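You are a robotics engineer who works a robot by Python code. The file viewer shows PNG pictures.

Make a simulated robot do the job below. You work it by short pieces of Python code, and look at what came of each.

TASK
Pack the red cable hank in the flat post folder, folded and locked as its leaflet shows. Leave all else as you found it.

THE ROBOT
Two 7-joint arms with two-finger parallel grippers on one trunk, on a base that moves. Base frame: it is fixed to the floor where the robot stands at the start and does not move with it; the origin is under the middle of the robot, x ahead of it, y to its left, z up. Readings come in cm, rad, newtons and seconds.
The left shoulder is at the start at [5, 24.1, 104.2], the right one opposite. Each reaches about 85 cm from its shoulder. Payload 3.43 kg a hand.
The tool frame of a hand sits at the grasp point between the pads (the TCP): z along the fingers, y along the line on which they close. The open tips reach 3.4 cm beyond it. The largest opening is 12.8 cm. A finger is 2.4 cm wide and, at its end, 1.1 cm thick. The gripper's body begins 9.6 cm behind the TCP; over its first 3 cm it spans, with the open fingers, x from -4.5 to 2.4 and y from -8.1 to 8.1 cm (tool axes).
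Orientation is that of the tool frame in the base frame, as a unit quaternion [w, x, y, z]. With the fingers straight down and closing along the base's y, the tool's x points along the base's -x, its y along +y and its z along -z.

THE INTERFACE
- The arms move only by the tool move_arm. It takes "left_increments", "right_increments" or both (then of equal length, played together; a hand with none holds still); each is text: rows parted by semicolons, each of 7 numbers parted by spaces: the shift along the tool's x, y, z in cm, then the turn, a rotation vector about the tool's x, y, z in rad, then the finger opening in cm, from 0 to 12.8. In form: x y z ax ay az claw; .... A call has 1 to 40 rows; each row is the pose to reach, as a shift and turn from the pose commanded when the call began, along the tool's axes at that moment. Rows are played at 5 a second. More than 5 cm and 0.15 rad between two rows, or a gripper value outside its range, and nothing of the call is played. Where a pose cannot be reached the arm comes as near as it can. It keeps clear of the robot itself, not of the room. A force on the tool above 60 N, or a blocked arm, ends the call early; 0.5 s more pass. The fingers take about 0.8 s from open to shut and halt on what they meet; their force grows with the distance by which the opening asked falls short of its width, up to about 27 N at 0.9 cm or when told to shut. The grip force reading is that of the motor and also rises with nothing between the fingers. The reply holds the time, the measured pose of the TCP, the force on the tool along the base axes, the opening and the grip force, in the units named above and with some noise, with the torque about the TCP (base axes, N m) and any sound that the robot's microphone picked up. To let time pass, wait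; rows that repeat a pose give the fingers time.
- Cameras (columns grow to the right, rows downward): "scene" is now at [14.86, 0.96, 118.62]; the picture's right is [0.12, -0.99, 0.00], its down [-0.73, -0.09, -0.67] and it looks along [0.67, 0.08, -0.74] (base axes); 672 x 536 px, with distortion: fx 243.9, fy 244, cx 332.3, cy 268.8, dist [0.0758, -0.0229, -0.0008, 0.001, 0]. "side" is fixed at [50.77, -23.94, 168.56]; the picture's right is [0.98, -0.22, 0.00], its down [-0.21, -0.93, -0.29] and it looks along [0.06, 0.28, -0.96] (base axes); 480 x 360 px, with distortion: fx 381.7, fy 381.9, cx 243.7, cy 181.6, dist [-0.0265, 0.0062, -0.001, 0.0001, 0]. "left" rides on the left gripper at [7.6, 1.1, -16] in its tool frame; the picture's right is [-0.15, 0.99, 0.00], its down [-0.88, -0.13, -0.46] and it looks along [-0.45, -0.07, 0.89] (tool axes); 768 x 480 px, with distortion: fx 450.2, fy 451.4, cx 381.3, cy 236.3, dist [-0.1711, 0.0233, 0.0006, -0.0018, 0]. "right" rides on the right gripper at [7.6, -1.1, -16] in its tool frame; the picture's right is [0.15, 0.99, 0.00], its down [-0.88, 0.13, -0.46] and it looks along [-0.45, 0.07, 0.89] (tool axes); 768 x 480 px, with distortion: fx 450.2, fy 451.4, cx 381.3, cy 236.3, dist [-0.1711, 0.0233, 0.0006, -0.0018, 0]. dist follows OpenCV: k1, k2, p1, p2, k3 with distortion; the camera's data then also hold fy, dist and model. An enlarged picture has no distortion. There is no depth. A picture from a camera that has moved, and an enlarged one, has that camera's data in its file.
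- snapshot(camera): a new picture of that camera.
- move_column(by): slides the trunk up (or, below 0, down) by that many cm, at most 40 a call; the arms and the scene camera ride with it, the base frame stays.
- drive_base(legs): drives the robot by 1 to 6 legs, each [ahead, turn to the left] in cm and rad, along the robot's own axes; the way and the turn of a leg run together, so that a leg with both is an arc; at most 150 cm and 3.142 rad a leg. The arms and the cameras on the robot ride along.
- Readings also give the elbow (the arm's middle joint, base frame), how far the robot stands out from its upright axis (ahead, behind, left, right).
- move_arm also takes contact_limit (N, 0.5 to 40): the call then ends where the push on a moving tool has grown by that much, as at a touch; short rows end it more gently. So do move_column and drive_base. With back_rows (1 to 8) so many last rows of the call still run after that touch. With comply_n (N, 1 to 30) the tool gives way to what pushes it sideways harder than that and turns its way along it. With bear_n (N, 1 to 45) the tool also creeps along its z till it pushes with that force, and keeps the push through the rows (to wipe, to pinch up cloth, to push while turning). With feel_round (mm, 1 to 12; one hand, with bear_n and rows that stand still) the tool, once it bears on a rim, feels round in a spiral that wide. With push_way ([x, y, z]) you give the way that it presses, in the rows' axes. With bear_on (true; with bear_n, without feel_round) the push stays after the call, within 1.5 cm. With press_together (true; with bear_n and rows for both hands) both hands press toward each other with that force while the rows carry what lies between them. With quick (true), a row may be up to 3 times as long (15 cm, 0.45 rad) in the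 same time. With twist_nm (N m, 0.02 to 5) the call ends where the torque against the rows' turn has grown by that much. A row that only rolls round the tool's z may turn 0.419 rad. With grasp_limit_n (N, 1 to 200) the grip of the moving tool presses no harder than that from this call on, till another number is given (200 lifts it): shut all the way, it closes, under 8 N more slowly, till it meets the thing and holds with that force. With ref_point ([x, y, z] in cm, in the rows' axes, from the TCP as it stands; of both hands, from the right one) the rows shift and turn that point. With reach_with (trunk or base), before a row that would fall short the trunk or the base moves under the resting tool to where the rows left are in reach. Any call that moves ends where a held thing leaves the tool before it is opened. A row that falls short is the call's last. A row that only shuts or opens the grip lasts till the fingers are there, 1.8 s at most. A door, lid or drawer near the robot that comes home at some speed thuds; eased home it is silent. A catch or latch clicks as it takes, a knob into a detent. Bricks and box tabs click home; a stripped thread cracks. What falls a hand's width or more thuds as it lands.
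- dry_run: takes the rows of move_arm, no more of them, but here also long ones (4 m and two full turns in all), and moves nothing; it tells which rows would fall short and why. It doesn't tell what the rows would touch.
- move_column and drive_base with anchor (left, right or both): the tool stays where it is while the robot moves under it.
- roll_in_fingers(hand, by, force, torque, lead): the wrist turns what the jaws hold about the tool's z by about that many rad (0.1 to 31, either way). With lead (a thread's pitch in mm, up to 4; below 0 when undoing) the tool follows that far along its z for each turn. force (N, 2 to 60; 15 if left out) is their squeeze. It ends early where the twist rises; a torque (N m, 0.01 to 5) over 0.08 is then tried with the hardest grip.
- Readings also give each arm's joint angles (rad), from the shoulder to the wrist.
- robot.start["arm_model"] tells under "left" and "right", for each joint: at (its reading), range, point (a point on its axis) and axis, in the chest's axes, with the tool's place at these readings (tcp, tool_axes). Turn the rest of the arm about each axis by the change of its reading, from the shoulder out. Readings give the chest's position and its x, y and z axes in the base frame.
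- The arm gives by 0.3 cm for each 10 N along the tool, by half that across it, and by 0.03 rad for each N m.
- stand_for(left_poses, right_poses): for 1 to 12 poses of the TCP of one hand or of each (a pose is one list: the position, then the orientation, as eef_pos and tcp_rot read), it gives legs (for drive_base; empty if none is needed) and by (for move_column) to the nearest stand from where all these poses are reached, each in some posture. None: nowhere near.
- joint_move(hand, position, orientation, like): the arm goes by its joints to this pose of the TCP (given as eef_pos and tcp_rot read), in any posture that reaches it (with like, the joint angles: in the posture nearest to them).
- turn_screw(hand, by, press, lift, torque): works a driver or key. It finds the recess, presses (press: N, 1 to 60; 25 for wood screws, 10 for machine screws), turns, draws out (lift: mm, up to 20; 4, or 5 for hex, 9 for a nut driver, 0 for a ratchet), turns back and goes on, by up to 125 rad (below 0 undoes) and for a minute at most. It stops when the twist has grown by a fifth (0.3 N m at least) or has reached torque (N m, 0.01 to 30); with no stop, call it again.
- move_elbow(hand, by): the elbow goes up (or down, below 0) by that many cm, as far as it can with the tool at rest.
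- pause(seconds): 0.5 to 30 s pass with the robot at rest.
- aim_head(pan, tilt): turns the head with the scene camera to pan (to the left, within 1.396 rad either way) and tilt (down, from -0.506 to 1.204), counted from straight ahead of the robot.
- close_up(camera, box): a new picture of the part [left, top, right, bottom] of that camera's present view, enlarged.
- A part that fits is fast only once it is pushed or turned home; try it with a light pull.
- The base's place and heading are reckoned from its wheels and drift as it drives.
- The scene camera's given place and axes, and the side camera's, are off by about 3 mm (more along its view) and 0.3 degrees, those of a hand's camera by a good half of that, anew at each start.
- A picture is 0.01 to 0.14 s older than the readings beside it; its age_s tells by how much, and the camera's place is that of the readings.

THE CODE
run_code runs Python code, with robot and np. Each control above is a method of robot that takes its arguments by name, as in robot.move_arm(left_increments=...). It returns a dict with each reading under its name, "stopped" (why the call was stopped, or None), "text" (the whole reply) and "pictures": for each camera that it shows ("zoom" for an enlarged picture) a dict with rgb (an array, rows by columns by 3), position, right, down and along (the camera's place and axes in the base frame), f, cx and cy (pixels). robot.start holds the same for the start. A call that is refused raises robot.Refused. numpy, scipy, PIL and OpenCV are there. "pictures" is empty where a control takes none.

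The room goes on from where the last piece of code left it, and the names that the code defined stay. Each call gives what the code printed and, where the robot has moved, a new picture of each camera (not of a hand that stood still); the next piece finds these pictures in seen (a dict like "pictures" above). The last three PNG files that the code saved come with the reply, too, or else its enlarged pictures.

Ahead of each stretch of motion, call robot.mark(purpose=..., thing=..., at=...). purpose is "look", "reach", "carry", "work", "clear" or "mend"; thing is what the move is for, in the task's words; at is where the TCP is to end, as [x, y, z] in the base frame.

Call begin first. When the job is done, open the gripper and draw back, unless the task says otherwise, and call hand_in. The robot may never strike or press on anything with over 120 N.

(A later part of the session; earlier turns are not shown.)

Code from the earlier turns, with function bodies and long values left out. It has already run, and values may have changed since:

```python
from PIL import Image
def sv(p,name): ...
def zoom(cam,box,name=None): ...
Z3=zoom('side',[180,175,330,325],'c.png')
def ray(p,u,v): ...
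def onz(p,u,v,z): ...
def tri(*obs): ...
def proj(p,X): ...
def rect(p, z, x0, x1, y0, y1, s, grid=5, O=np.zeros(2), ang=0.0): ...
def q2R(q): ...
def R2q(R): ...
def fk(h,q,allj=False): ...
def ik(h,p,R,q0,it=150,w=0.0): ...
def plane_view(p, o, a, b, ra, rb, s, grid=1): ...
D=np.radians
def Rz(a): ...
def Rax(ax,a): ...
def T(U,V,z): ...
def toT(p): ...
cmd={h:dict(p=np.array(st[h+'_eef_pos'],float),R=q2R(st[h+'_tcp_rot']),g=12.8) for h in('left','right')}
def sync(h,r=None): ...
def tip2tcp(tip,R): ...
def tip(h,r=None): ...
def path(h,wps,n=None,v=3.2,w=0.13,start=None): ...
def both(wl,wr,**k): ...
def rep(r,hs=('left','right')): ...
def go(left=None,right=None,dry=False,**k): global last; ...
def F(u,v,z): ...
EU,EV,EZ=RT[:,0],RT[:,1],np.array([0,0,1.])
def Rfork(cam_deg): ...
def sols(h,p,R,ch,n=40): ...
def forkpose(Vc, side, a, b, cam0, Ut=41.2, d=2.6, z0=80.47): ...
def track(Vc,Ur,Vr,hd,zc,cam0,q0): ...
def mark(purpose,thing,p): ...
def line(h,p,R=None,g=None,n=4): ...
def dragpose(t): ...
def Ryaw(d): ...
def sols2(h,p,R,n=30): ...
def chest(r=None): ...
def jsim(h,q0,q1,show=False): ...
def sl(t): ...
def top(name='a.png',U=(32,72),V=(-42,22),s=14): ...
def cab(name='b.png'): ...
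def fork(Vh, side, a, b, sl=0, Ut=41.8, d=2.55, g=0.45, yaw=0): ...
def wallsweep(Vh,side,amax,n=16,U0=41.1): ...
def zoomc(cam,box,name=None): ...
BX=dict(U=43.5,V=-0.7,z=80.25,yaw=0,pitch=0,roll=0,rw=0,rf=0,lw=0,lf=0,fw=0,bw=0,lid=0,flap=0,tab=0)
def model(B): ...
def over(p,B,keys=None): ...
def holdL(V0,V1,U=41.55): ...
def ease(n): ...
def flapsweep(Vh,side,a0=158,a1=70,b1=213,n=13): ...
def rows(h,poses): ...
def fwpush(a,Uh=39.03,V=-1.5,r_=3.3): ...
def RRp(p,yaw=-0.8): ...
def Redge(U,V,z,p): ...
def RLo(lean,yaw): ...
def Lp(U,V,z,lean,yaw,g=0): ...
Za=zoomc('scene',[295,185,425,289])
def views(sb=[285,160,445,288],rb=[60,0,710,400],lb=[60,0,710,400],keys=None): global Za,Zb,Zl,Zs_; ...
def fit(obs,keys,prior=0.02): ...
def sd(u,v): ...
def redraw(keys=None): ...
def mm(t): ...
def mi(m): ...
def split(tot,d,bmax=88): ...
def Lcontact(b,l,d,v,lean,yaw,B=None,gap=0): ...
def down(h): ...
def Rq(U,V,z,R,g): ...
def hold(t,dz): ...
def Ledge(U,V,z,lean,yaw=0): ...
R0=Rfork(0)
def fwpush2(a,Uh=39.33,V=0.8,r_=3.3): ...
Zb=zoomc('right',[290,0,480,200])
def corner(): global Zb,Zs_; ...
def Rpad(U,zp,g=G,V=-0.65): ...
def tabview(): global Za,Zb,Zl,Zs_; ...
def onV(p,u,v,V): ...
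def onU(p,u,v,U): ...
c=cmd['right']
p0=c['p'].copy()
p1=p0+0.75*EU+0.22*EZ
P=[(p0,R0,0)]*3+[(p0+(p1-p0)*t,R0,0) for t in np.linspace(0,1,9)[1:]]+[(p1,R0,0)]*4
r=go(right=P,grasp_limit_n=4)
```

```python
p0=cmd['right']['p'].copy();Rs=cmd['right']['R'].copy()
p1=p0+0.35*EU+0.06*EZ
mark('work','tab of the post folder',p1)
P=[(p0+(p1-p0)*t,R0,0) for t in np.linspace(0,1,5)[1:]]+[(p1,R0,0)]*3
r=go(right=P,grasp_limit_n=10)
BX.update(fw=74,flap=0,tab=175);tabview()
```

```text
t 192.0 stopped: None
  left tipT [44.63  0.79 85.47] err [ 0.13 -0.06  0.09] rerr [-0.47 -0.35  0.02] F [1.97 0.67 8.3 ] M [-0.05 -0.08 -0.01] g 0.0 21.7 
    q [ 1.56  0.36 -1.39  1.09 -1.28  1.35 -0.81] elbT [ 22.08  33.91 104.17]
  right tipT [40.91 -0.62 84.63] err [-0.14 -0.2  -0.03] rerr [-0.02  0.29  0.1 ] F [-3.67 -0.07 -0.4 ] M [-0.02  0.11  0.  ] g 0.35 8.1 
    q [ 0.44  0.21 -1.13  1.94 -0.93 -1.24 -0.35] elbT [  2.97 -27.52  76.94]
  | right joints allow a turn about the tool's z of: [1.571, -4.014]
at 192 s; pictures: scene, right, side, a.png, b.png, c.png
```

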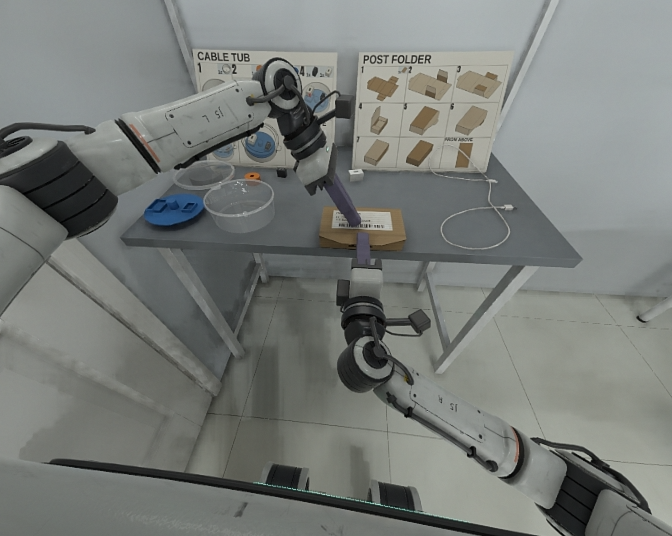

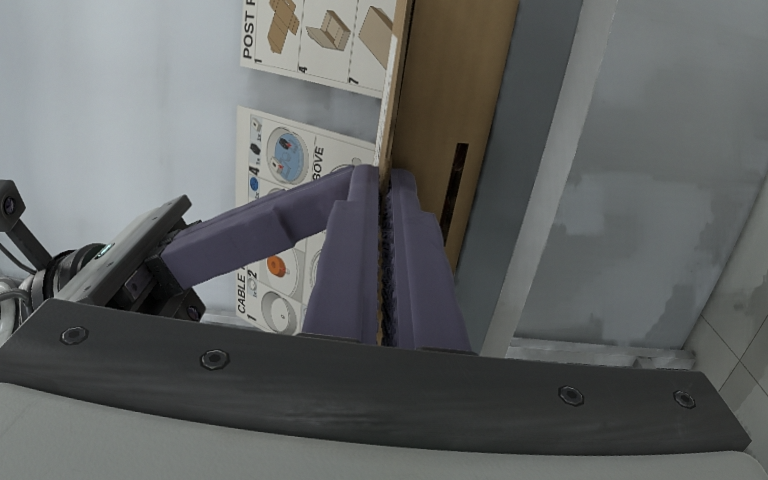

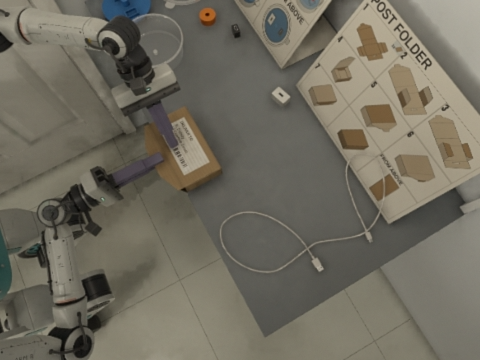

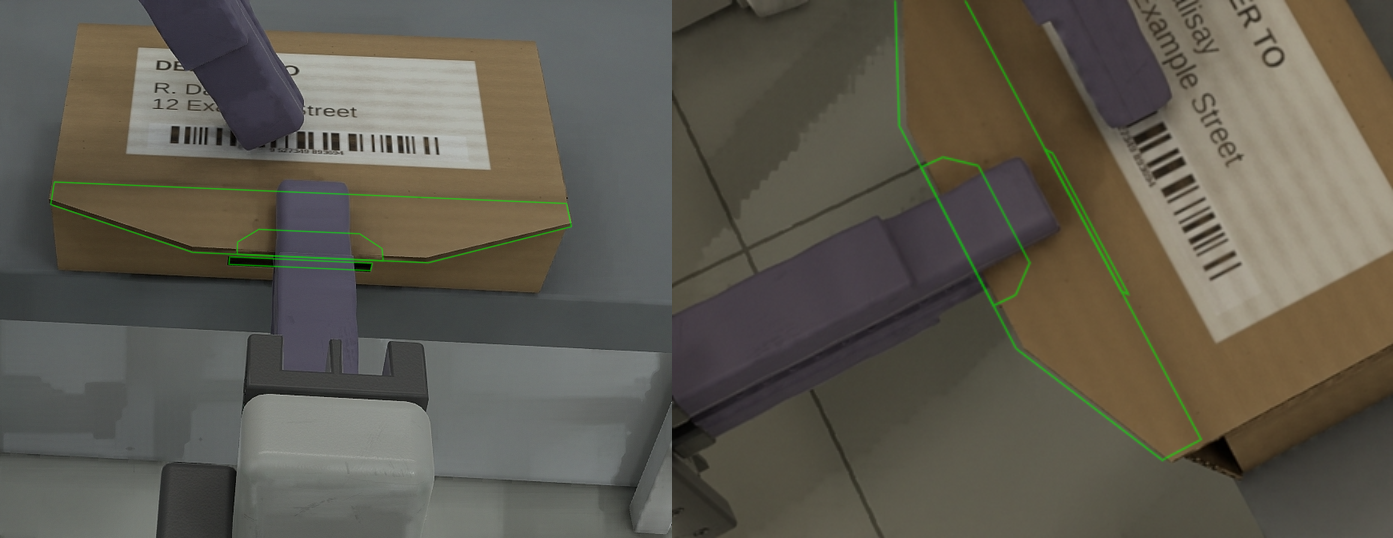

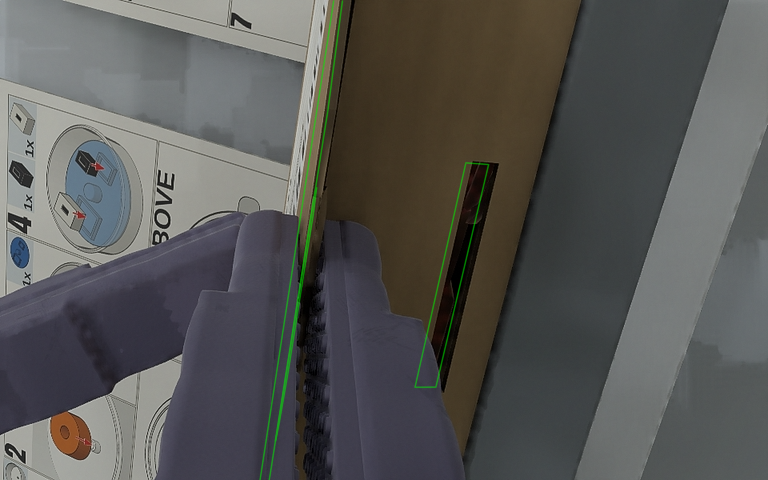

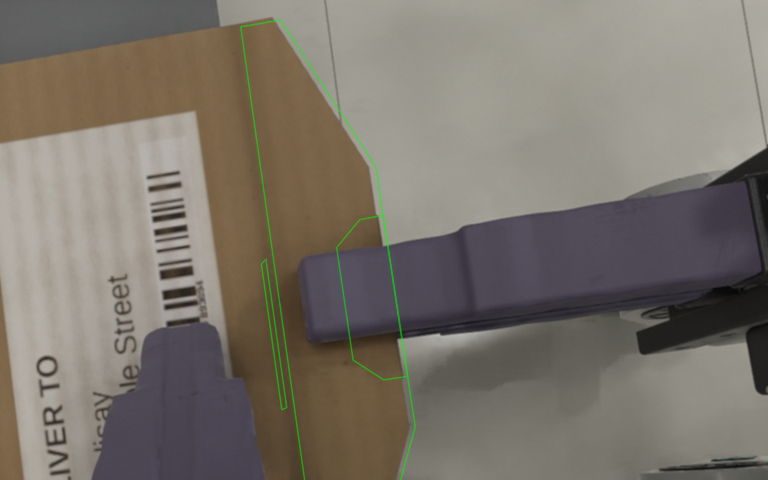

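```python
def Rup(p): return Rax(EV,-D(p))@R0
print(toT(Rup(20)[:,2]))
def Rc(U,V,z,p,g): return Rq(U,V,z,Rup(p),g)
def fork2d(U,z,p,g,r=0.35,r2=0.15):
    zt=np.array([np.cos(D(p)),np.sin(D(p))]);n=np.array([-zt[1],zt[0]]);C=np.array([U,z])
    return dict(Wout=C-r*zt-(g/2+1.1-r)*n,Wpad=C-r2*zt-(g/2+r2)*n,Fpad=C-r2*zt+(g/2+r2)*n,Fout=C-r*zt+(g/2+1.1-r)*n)
print(fork2d(41.22,83.89,20,2.8))
P1=path('right',[Rc(41.05,-0.45,84.05,3,2.5),Rc(41.05,4.55,83.89,20,2.8)],n=12)
for q in P1: print(np.round(toT(q[0]+3.4*q[1][:,2]),2),round(q[2],2))
go(right=P1,dry=True);
```

```text
[ 0.94 -0.    0.34]
{'Wout': array([41.63, 81.75]), 'Wpad': array([41.61, 82.38]), 'Fpad': array([40.55, 85.3 ]), 'Fout': array([40.16, 85.79])}
[41.05 -0.44 84.51] 0.56
[41.05 -0.45 84.19] 1.67
[41.05 -0.43 83.99] 2.52
[41.04 -0.28 83.88] 2.55
[41.04  0.02 83.79] 2.59
[41.04  0.46 83.74] 2.62
[41.05  1.04 83.71] 2.66
[41.05  1.74 83.71] 2.69
[41.05  2.56 83.73] 2.73
[41.05  3.5  83.8 ] 2.76
[41.05  4.19 83.85] 2.79
[41.05  4.55 83.89] 2.8
every row is in reach
at 192 s; pictures: scene, side
```

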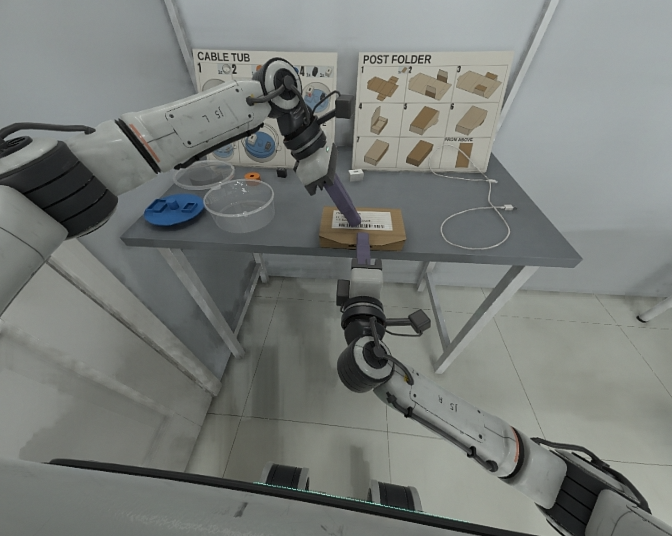

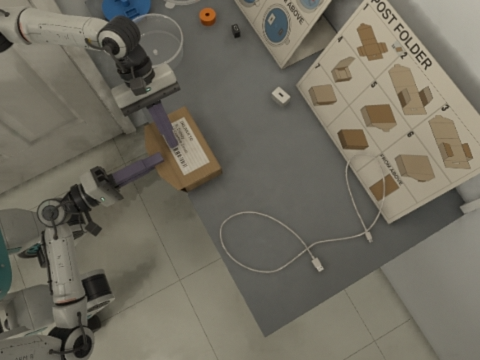

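```python
print(ease(6))
P=[Rc(41.03,-0.45,84.66,0,1.8),Rc(41.03,-0.45,84.6,0,2.8),Rc(41.03,-0.45,84.35,0.5,2.8),Rc(41.03,-0.4,84.05,2,2.8)]
for t in np.linspace(0,1,11)[1:]:
    s=t*t*(3-2*t);s2=1-(1-t)**1.6
    P.append(Rc(41.03+0.1*s,-0.4+4.95*s,84.05-0.16*min(1,3*t),2+18*s2,2.8))
P+= [P[-1]]*2
mark('work','front wall of the post folder',P[-1][0])
r=go(right=P);print(r.get('right_mean force'))
BX.update(fw=85,flap=0,tab=99);tabview()
```

```text
[0.1 0.3 0.5 0.7 0.9 1. ]
t 196.0 stopped: None
  left tipT [44.54  0.81 85.34] err [ 0.05 -0.06 -0.04] rerr [-0.22 -0.31  0.01] F [2.06 1.69 8.7 ] M [-0.03 -0.09  0.  ] g 0.0 21.6 
    q [ 1.56  0.36 -1.39  1.09 -1.28  1.35 -0.81] elbT [ 22.08  33.91 104.17]
  right tipT [41.06  4.36 83.9 ] err [-0.08 -0.18  0.03] rerr [ 0.22  0.32 -0.15] F [-2.42 -3.25  0.6 ] M [-0.04  0.01 -0.07] g 2.87 0.0 
    q [ 0.46  0.08 -1.28  1.5  -1.47 -1.22  0.13] elbT [  4.11 -22.82  76.43]
  | right joints allow a turn about the tool's z of: [2.793, -3.142]
[-1.66, -3.71, -0.01]
at 196 s; pictures: scene, right, side, a.png, b.png, c.png
```

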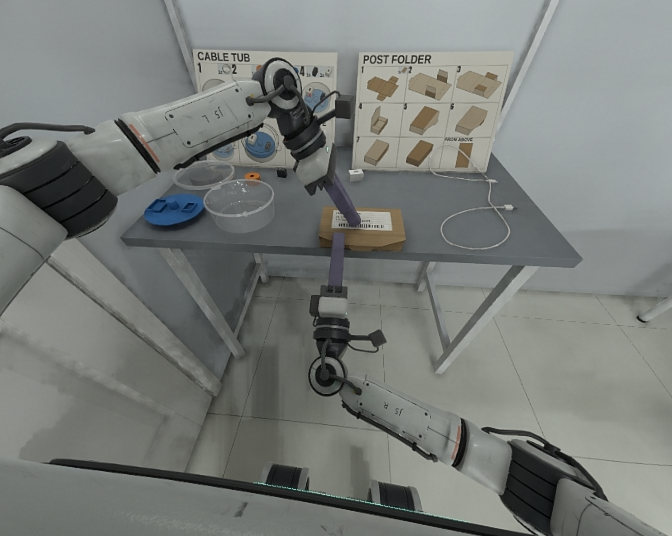

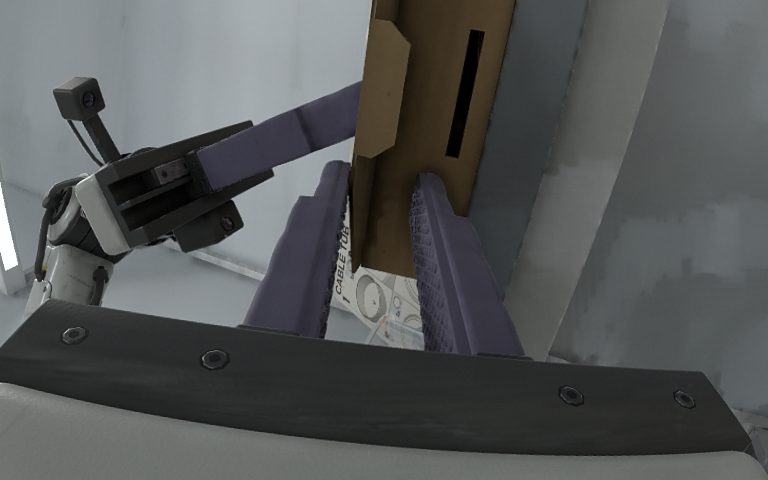

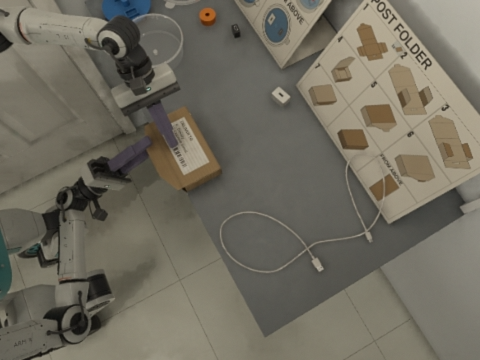

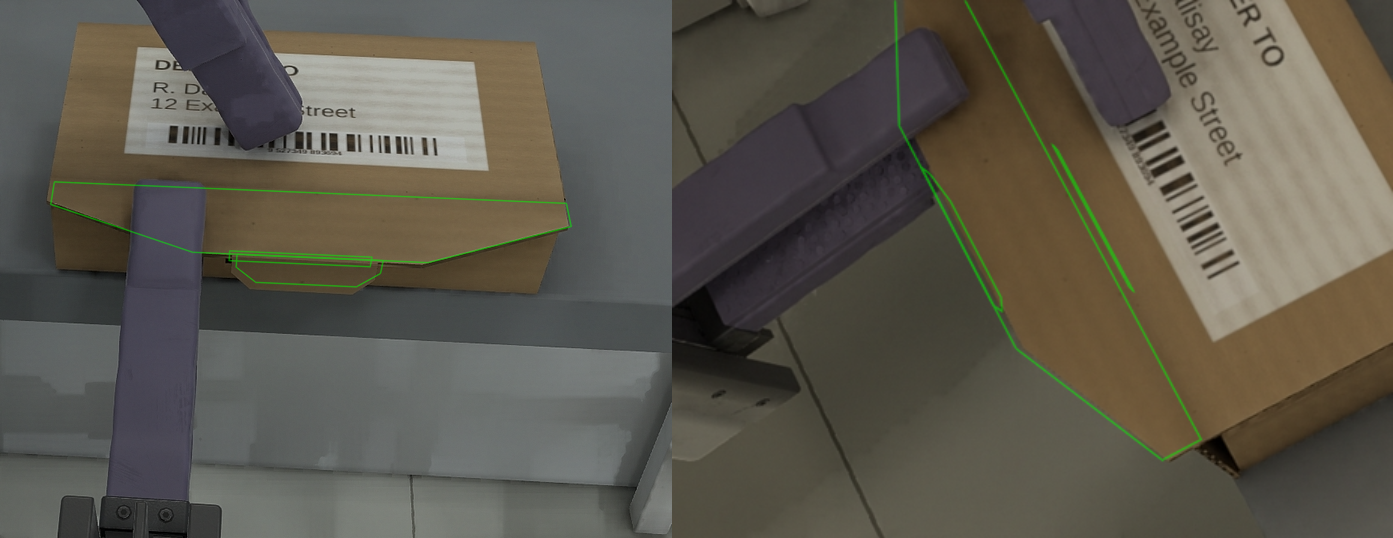

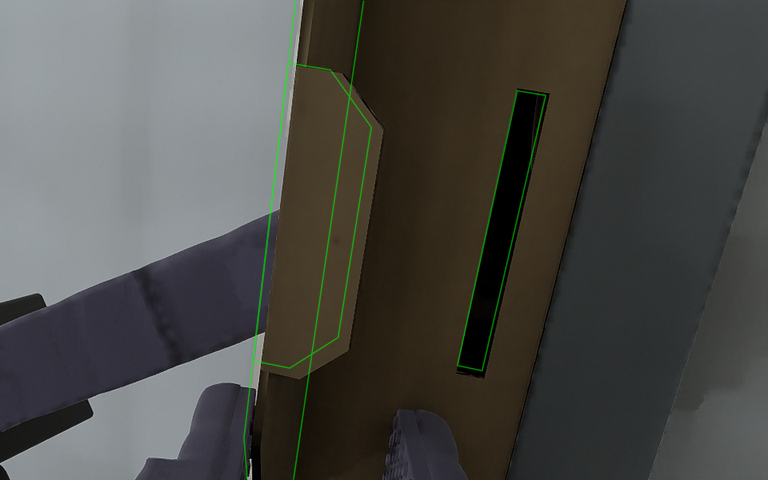

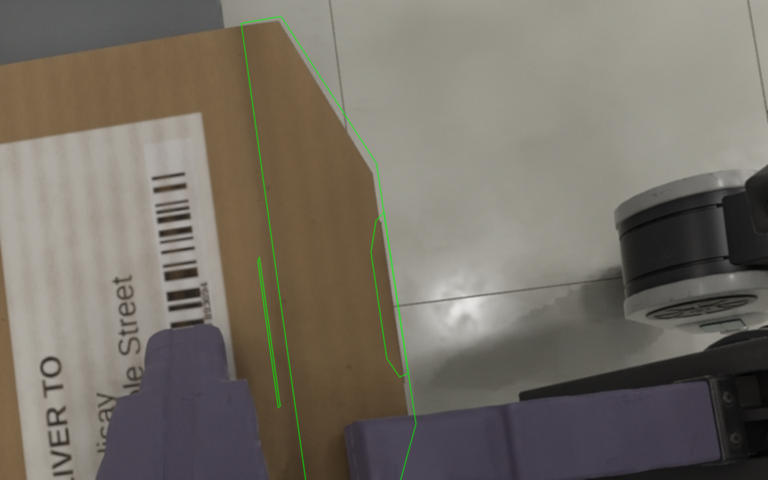

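```python
for nm,a,b in [('tipL',(250,289),(349,350)),('tipR',(358,293),(384,130)),('crL',(232,254),(261,368)),('crR',(382,261),(296,64))]:
    X,e=tri((Za,*a),(Zb,*b));print(nm,toT(X),e)
for uv in [(518,90),(550,94),(457,374),(484,378)]: print(onU(Zb,*uv,41.85))
print('wall bottom',onU(Zb,626,0,42.0),onU(Zb,508,478,42.0))
Z1=zoomc('right',[300,150,540,300],'a.png')
p=robot.snapshot(camera='side')['pictures']['side'];u,v=proj(p,T(41.5,-9.7,83))[0]
Z2=zoomc('side',[int(u-30),int(v-22),int(u+30),int(v+23)]);Image.fromarray(np.hstack([Z2['rgb'],over(Z2,BX,['fw','rw','flap'])])).resize((1600,600)).save('b.png')
```

```text
tipL [38.39  1.25 82.97] [0.01, 0.01]
tipR [38.41 -2.46 83.  ] [0.05, 0.05]
crL [38.37  1.97 84.58] [0.0, 0.0]
crR [38.35 -3.14 84.61] [0.0, 0.0]
[41.85 -3.3  81.53]
[41.85 -3.32 80.93]
[41.85  2.17 81.51]
[41.85  2.12 80.93]
wall bottom [42.   -4.96 80.03] [42.    4.19 79.95]
at 196 s; pictures: a.png, b.png
```

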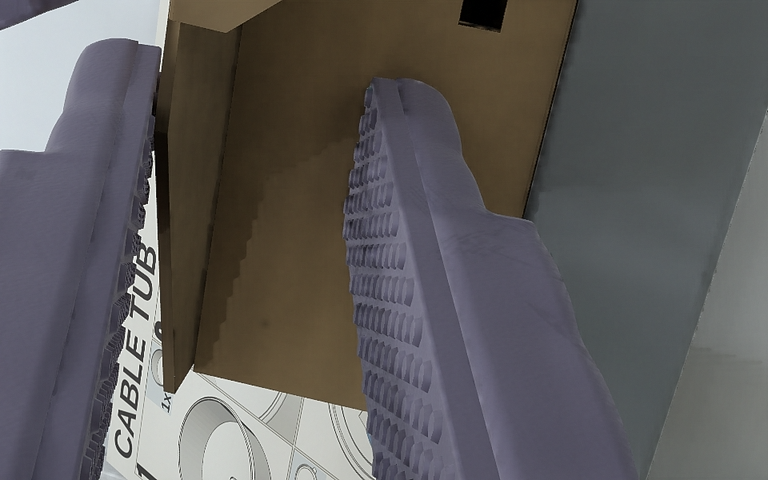

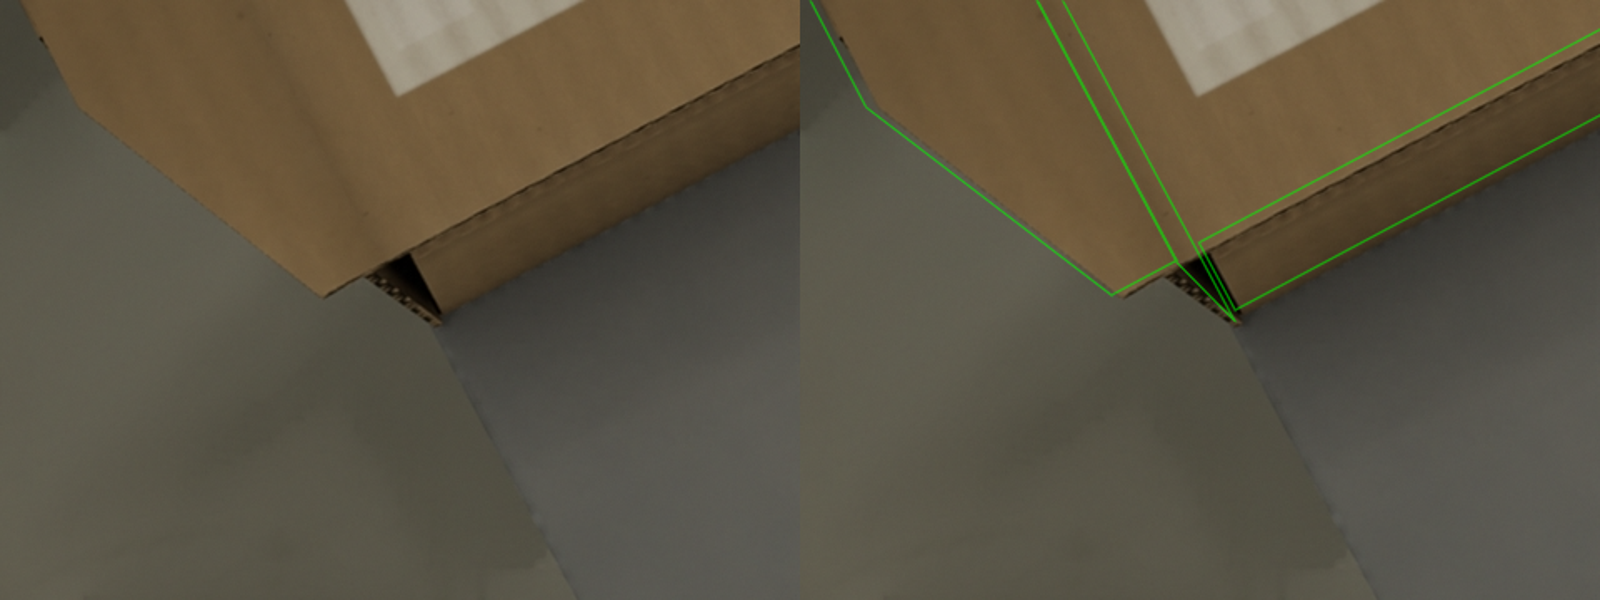

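```python
BX.update(U=46.88,V=-0.58)
def byW(U,z,p,g,V=4.5):
    o=fork2d(0,0,p,g)['Wout'];return Rc(U-o[0],V,z-o[1],p,g)
P=[byW(41.64,81.73,20,2.8),byW(41.74,81.7,20,2.8),byW(41.77,81.68,20,2.45),byW(41.77,81.65,20,2.1),byW(41.78,81.62,20,1.75)]
P=[(a[0],a[1],b[2]) for a,b in zip(P,P[1:]+P[-1:])]
P+=[P[-1]]*3
mark('work','lid flap of the post folder',P[-1][0])
r=go(right=P);print(r.get('right_mean force'))
BX.update(fw=88,flap=48,tab=89);tabview()
```

```text
t 197.7 stopped: None
  left tipT [44.76  0.91 85.44] err [0.25 0.04 0.06] rerr [-0.22 -0.44  0.12] F [4.24 1.67 8.6 ] M [ 0.   -0.14  0.03] g 0.0 20.9 
    q [ 1.56  0.36 -1.39  1.09 -1.28  1.35 -0.81] elbT [ 21.96  33.77 104.26]
  right tipT [41.25  4.51 83.68] err [-0.29  0.02  0.39] rerr [ 0.08 -0.5  -0.03] F [-4.55 -0.95  4.7 ] M [-0.07 -0.1  -0.12] g 1.92 0.2 
    q [ 0.47  0.07 -1.29  1.47 -1.49 -1.23  0.17] elbT [  3.97 -22.86  76.53]
  | right joints allow a turn about the tool's z of: [2.793, -3.142]
[-4.69, -2.92, 4.51]
at 198 s; pictures: scene, right, side, a.png, b.png, c.png
```

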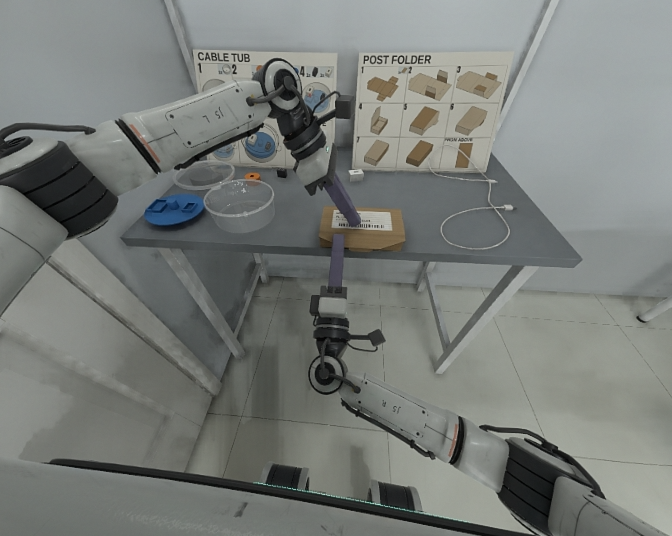

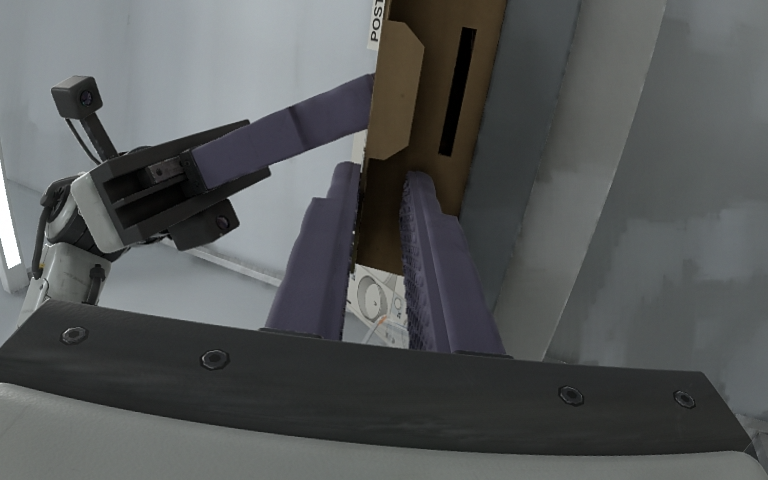

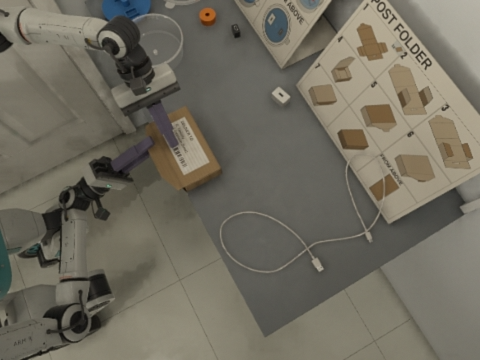

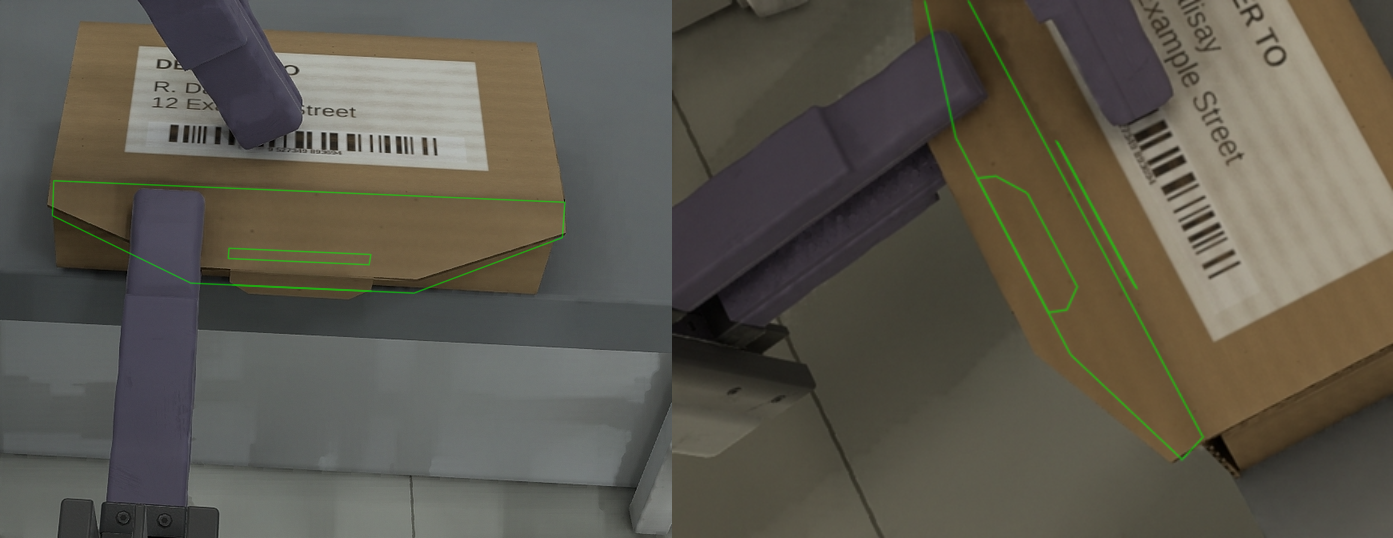

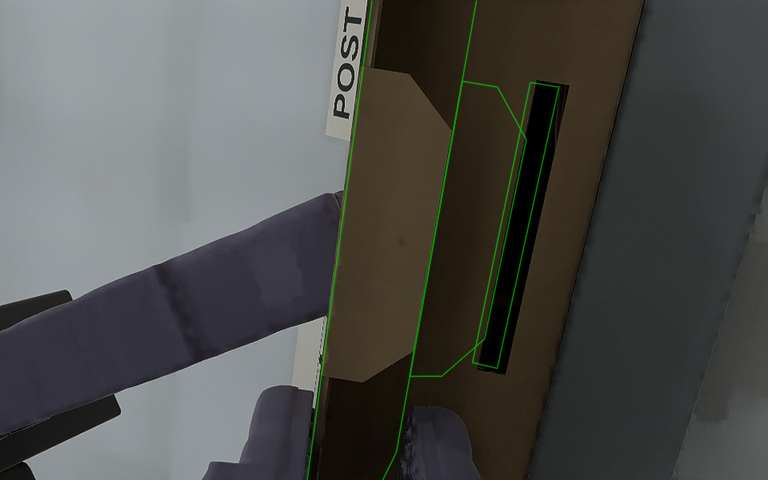

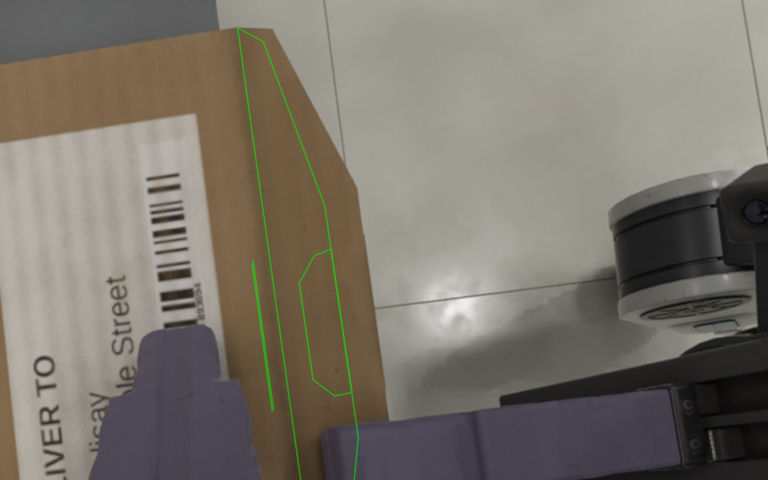

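```python
BX.update(flap=21)
def corners():
    global Z1,Z2,Z3
    p=robot.snapshot(camera='right')['pictures']['right'];u,v=proj(p,T(41.5,8.5,83))[0]
    Z1=zoomc('right',[int(u-80),int(v-50),int(u+80),int(v+50)])
    p=robot.snapshot(camera='side')['pictures']['side'];u,v=proj(p,T(41.5,-9.7,83))[0]
    Z2=zoomc('side',[int(u-30),int(v-22),int(u+30),int(v+23)]);Image.fromarray(np.hstack([Z2['rgb'],over(Z2,BX,['fw','rw','flap'])])).resize((1600,600)).save('b.png')
    Image.fromarray(np.clip(Z1['rgb']*1.8,0,255).astype(np.uint8)).save('a.png')
    p=robot.snapshot(camera='scene')['pictures']['scene'];u,v=proj(p,T(41.5,7.0,83))[0]
    Z3=zoomc('scene',[int(u-30),int(v-24),int(u+30),int(v+24)],'c.png')
corners()
```

```text
at 198 s; pictures: b.png, a.png, c.png
```

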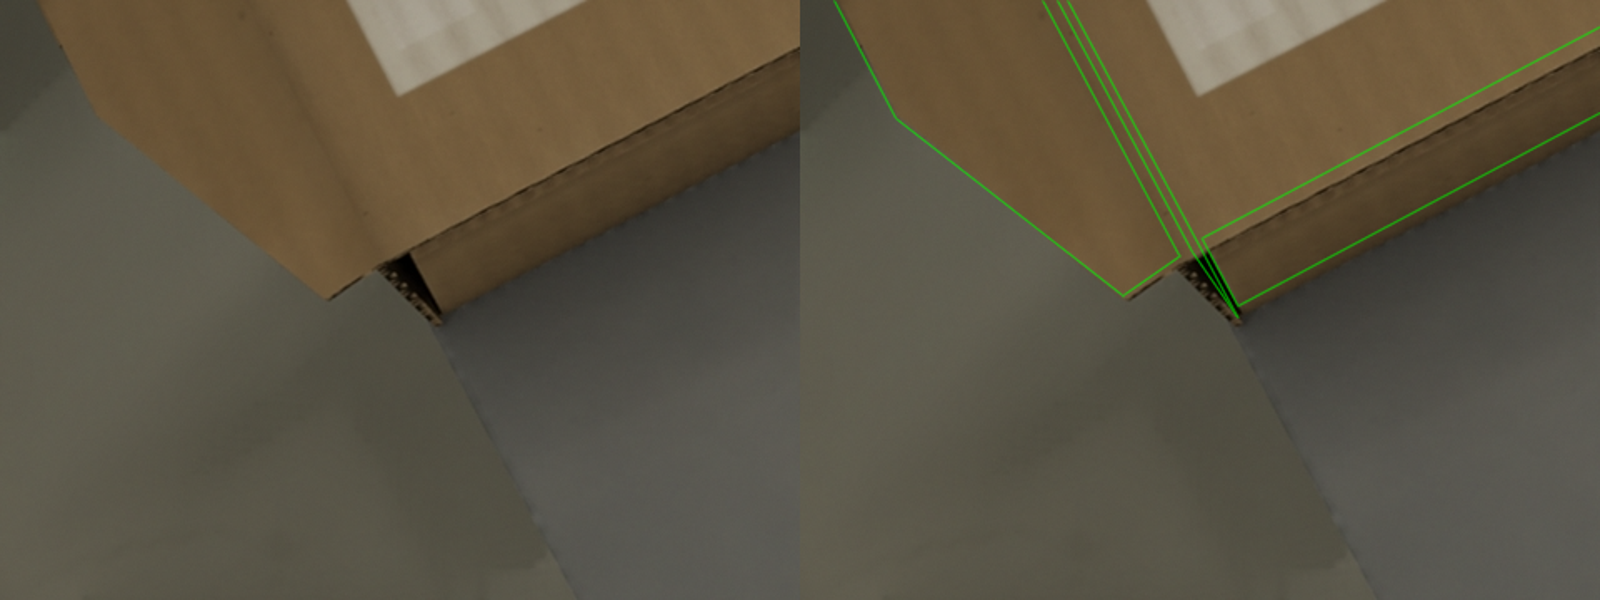

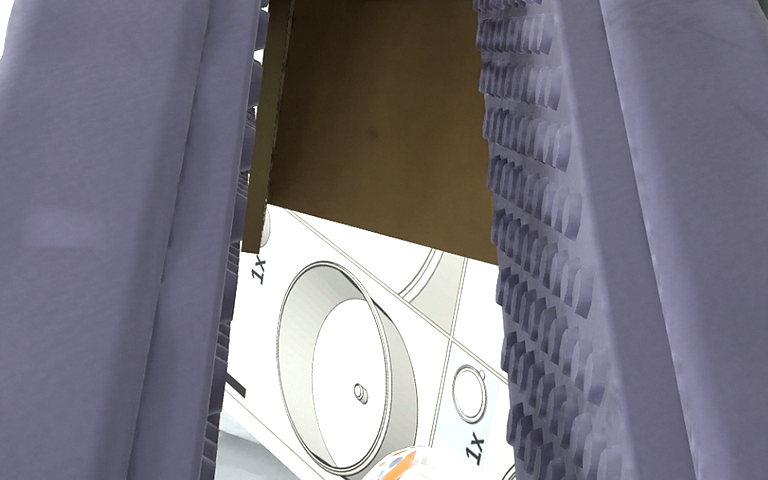

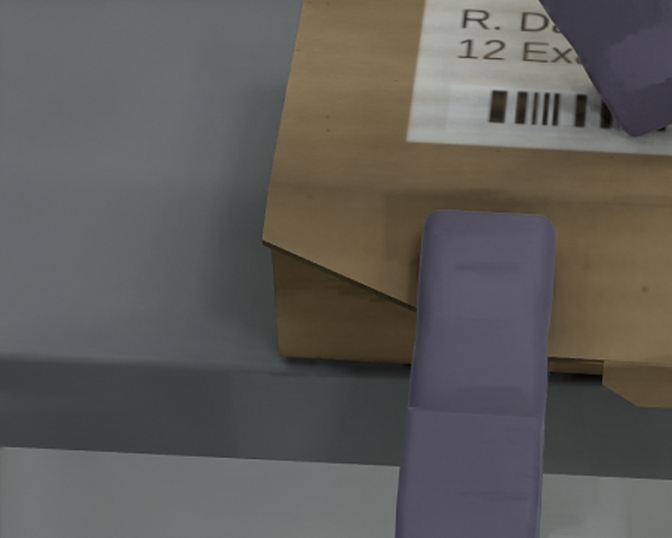

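```python
H=np.array([41.78,84.70])
def Fxy(phi,l,off):
    d=np.array([-np.cos(D(phi)),-np.sin(D(phi))]);m=np.array([-np.sin(D(phi)),np.cos(D(phi))]);return H+l*d+off*m
def byF(F,p,g=1.75,V=4.5,show=False):
    o=fork2d(0,0,p,g);C=np.array(F)-o['Fpad']
    if show: print('F',np.round(F,2),'p',p,'C',C.round(2),'Wout',(C+o['Wout']).round(2),'Wpad',(C+o['Wpad']).round(2))
    return Rc(C[0],V,C[1],p,g)
c0=toT(cmd['right']['p']+3.4*cmd['right']['R'][:,2]);print(fork2d(c0[0],c0[2],20,1.75))
S=[((41.08,83.95),20,4.5),((41.08,83.72),19.5,4.5),((41.03,83.52),17.5,4.45),(Fxy(48,1.7,-0.1),14,4.35),(Fxy(50,1.95,0.0),10,4.2),(Fxy(52,2.15,0.05),6,4.05),(Fxy(55,2.3,0.1),2.5,3.9),(Fxy(57,2.38,0.1),0.7,3.8),(Fxy(58,2.4,0.1),0,3.75)]
P=[byF(F,p,V=V,show=True) for F,p,V in S]
```

```text
{'Wout': array([41.78, 81.62]), 'Wpad': array([41.76, 82.25]), 'Fpad': array([41.06, 84.18]), 'Fout': array([40.67, 84.67])}
F [41.08 83.95] p 20 C [41.57 83.04] Wout [41.8  81.39] Wpad [41.78 82.02]
F [41.08 83.72] p 19.5 C [41.56 82.8 ] Wout [41.78 81.16] Wpad [41.76 81.79]
F [41.03 83.52] p 17.5 C [41.48 82.59] Wout [41.64 80.93] Wpad [41.65 81.56]
F [40.72 83.37] p 14 C [41.11 82.41] Wout [41.16 80.75] Wpad [41.21 81.38]
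F [40.53 83.21] p 10 C [40.85 82.22] Wout [40.79 80.56] Wpad [40.88 81.19]
F [40.42 83.04] p 6 C [40.67 82.03] Wout [40.5  80.38] Wpad [40.63 81.  ]
F [40.38 82.87] p 2.5 C [40.57 81.86] Wout [40.29 80.22] Wpad [40.47 80.83]
F [40.4  82.76] p 0.7 C [40.56 81.74] Wout [40.23 80.11] Wpad [40.42 80.71]
F [40.42 82.72] p 0 C [40.57 81.69] Wout [40.22 80.07] Wpad [40.42 80.67]
at 198 s; pictures: none, as the robot has not moved
```

```python
Pa=[byF((41.13,83.95),20),byF((41.14,83.7),19.5)]
mark('work','lid flap of the post folder',Pa[-1][0])
r=go(right=Pa)
BX.update(flap=42);tabview()
```

```text
t 198.5 stopped: None
  left tipT [44.77  0.89 85.45] err [0.25 0.03 0.07] rerr [-0.35 -0.64  0.27] F [4.44 2.34 8.9 ] M [ 0.   -0.17  0.  ] g 0.0 21.5 
    q [ 1.56  0.36 -1.4   1.09 -1.28  1.35 -0.81] elbT [ 21.96  33.77 104.26]
  right tipT [41.25  4.52 83.52] err [-0.35  0.03  0.68] rerr [ 0.38 -0.97 -0.04] F [-6.74 -2.71  9.6 ] M [-0.01 -0.22 -0.09] g 1.89 0.1 
    q [ 0.47  0.07 -1.28  1.46 -1.49 -1.23  0.17] elbT [  4.08 -22.97  76.85]
  | right joints allow a turn about the tool's z of: [2.793, -3.142]
at 198 s; pictures: scene, side, a.png, b.png, c.png
```

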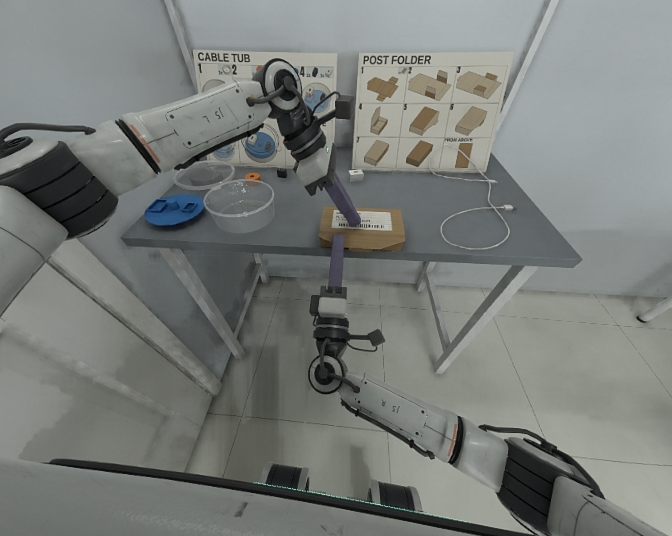

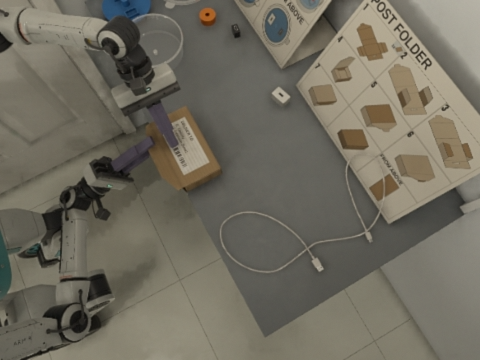

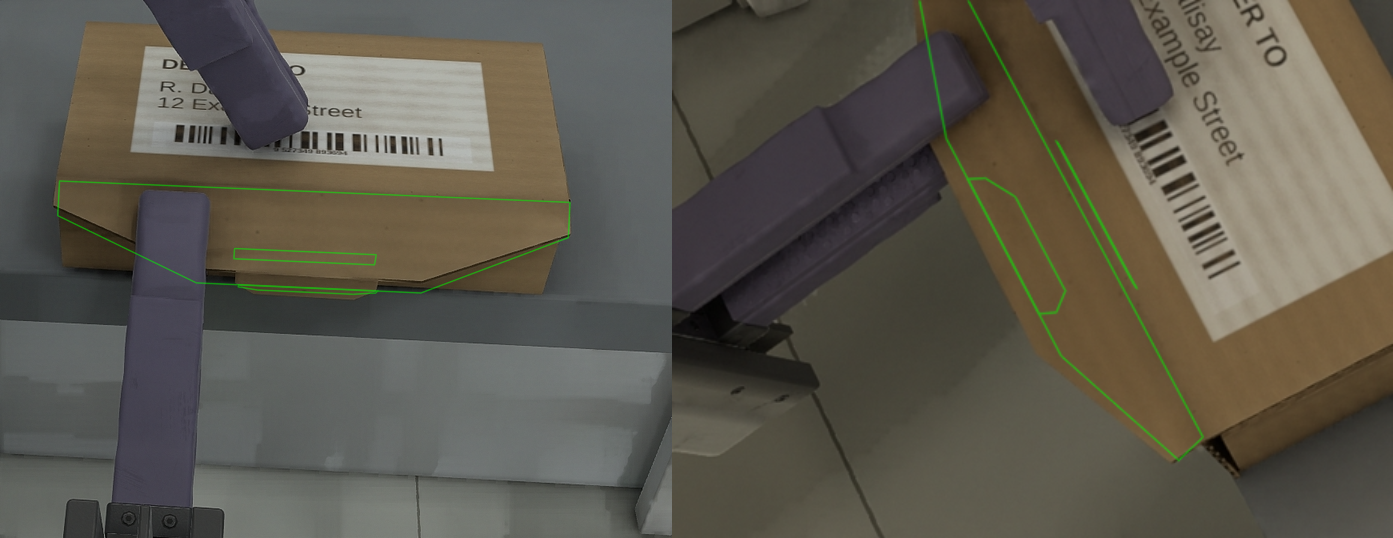

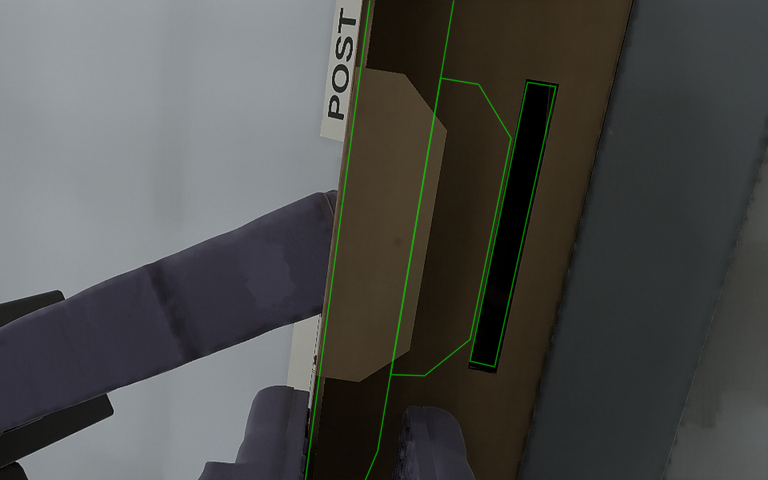

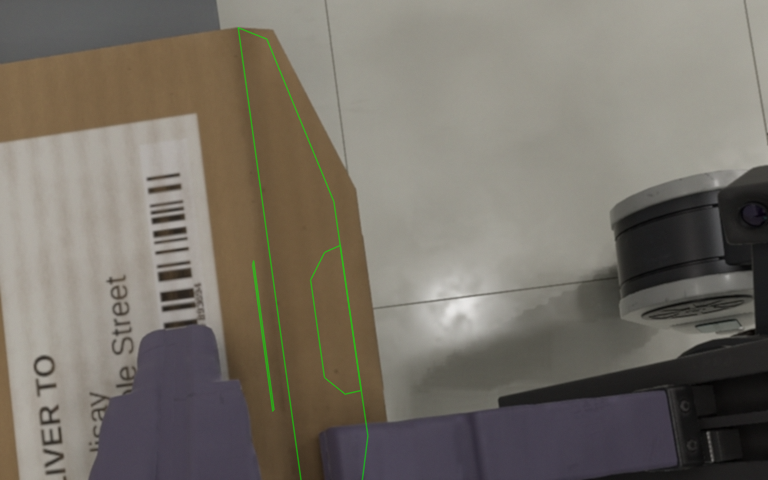

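```python
s=robot.snapshot(camera='right');print(list(s.keys()))
def sample(n=4):
    F=[];M=[]
    for i in range(n):
        r=robot.pause(seconds=0.5);F.append([toT(np.array(r[h+'_contact_force'])) for h in('left','right')]);M.append(toT(np.array(r['right_wrist_torque'])))
    print(np.round(F,1).tolist());print('mean',np.mean(F,0).round(2),np.round(M,2).tolist(),np.mean(M,0).round(3));return r
r=sample(3);rep(r)
BX.update(flap=24,fw=85);corners()
```

```text
['stopped', 'text', 'taken', 'pictures']
[[[5.1, 1.6, 8.3], [-5.6, -1.0, 9.3]], [[5.6, 1.9, 9.9], [-5.2, -1.2, 9.0]], [[4.4, 1.3, 8.7], [-4.9, -1.2, 8.6]]]
mean [[ 5.03  1.61  8.97]
 [-5.26 -1.09  8.97]] [[-0.02, -0.29, -0.05], [0.0, -0.3, -0.09], [-0.01, -0.27, -0.14]] [-0.01 -0.29 -0.09]
t 200.0 stopped: None
  left tipT [44.79  0.88 85.44] err [0.27 0.03 0.06] rerr [-0.35 -0.64  0.27] F [4.45 1.3  8.7 ] M [-0.01 -0.13  0.03] g 0.0 20.8 
    q [ 1.56  0.36 -1.39  1.09 -1.28  1.34 -0.81] elbT [ 22.06  34.1  104.1 ]
  right tipT [41.32  4.44 83.48] err [-0.28 -0.04  0.62] rerr [ 0.31 -1.37 -0.33] F [-4.93 -1.16  8.6 ] M [-0.01 -0.27 -0.14] g 1.94 3.7 
    q [ 0.47  0.06 -1.29  1.45 -1.5  -1.23  0.18] elbT [  3.94 -22.68  76.66]
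at 200 s; pictures: scene, side, b.png, a.png, c.png
```

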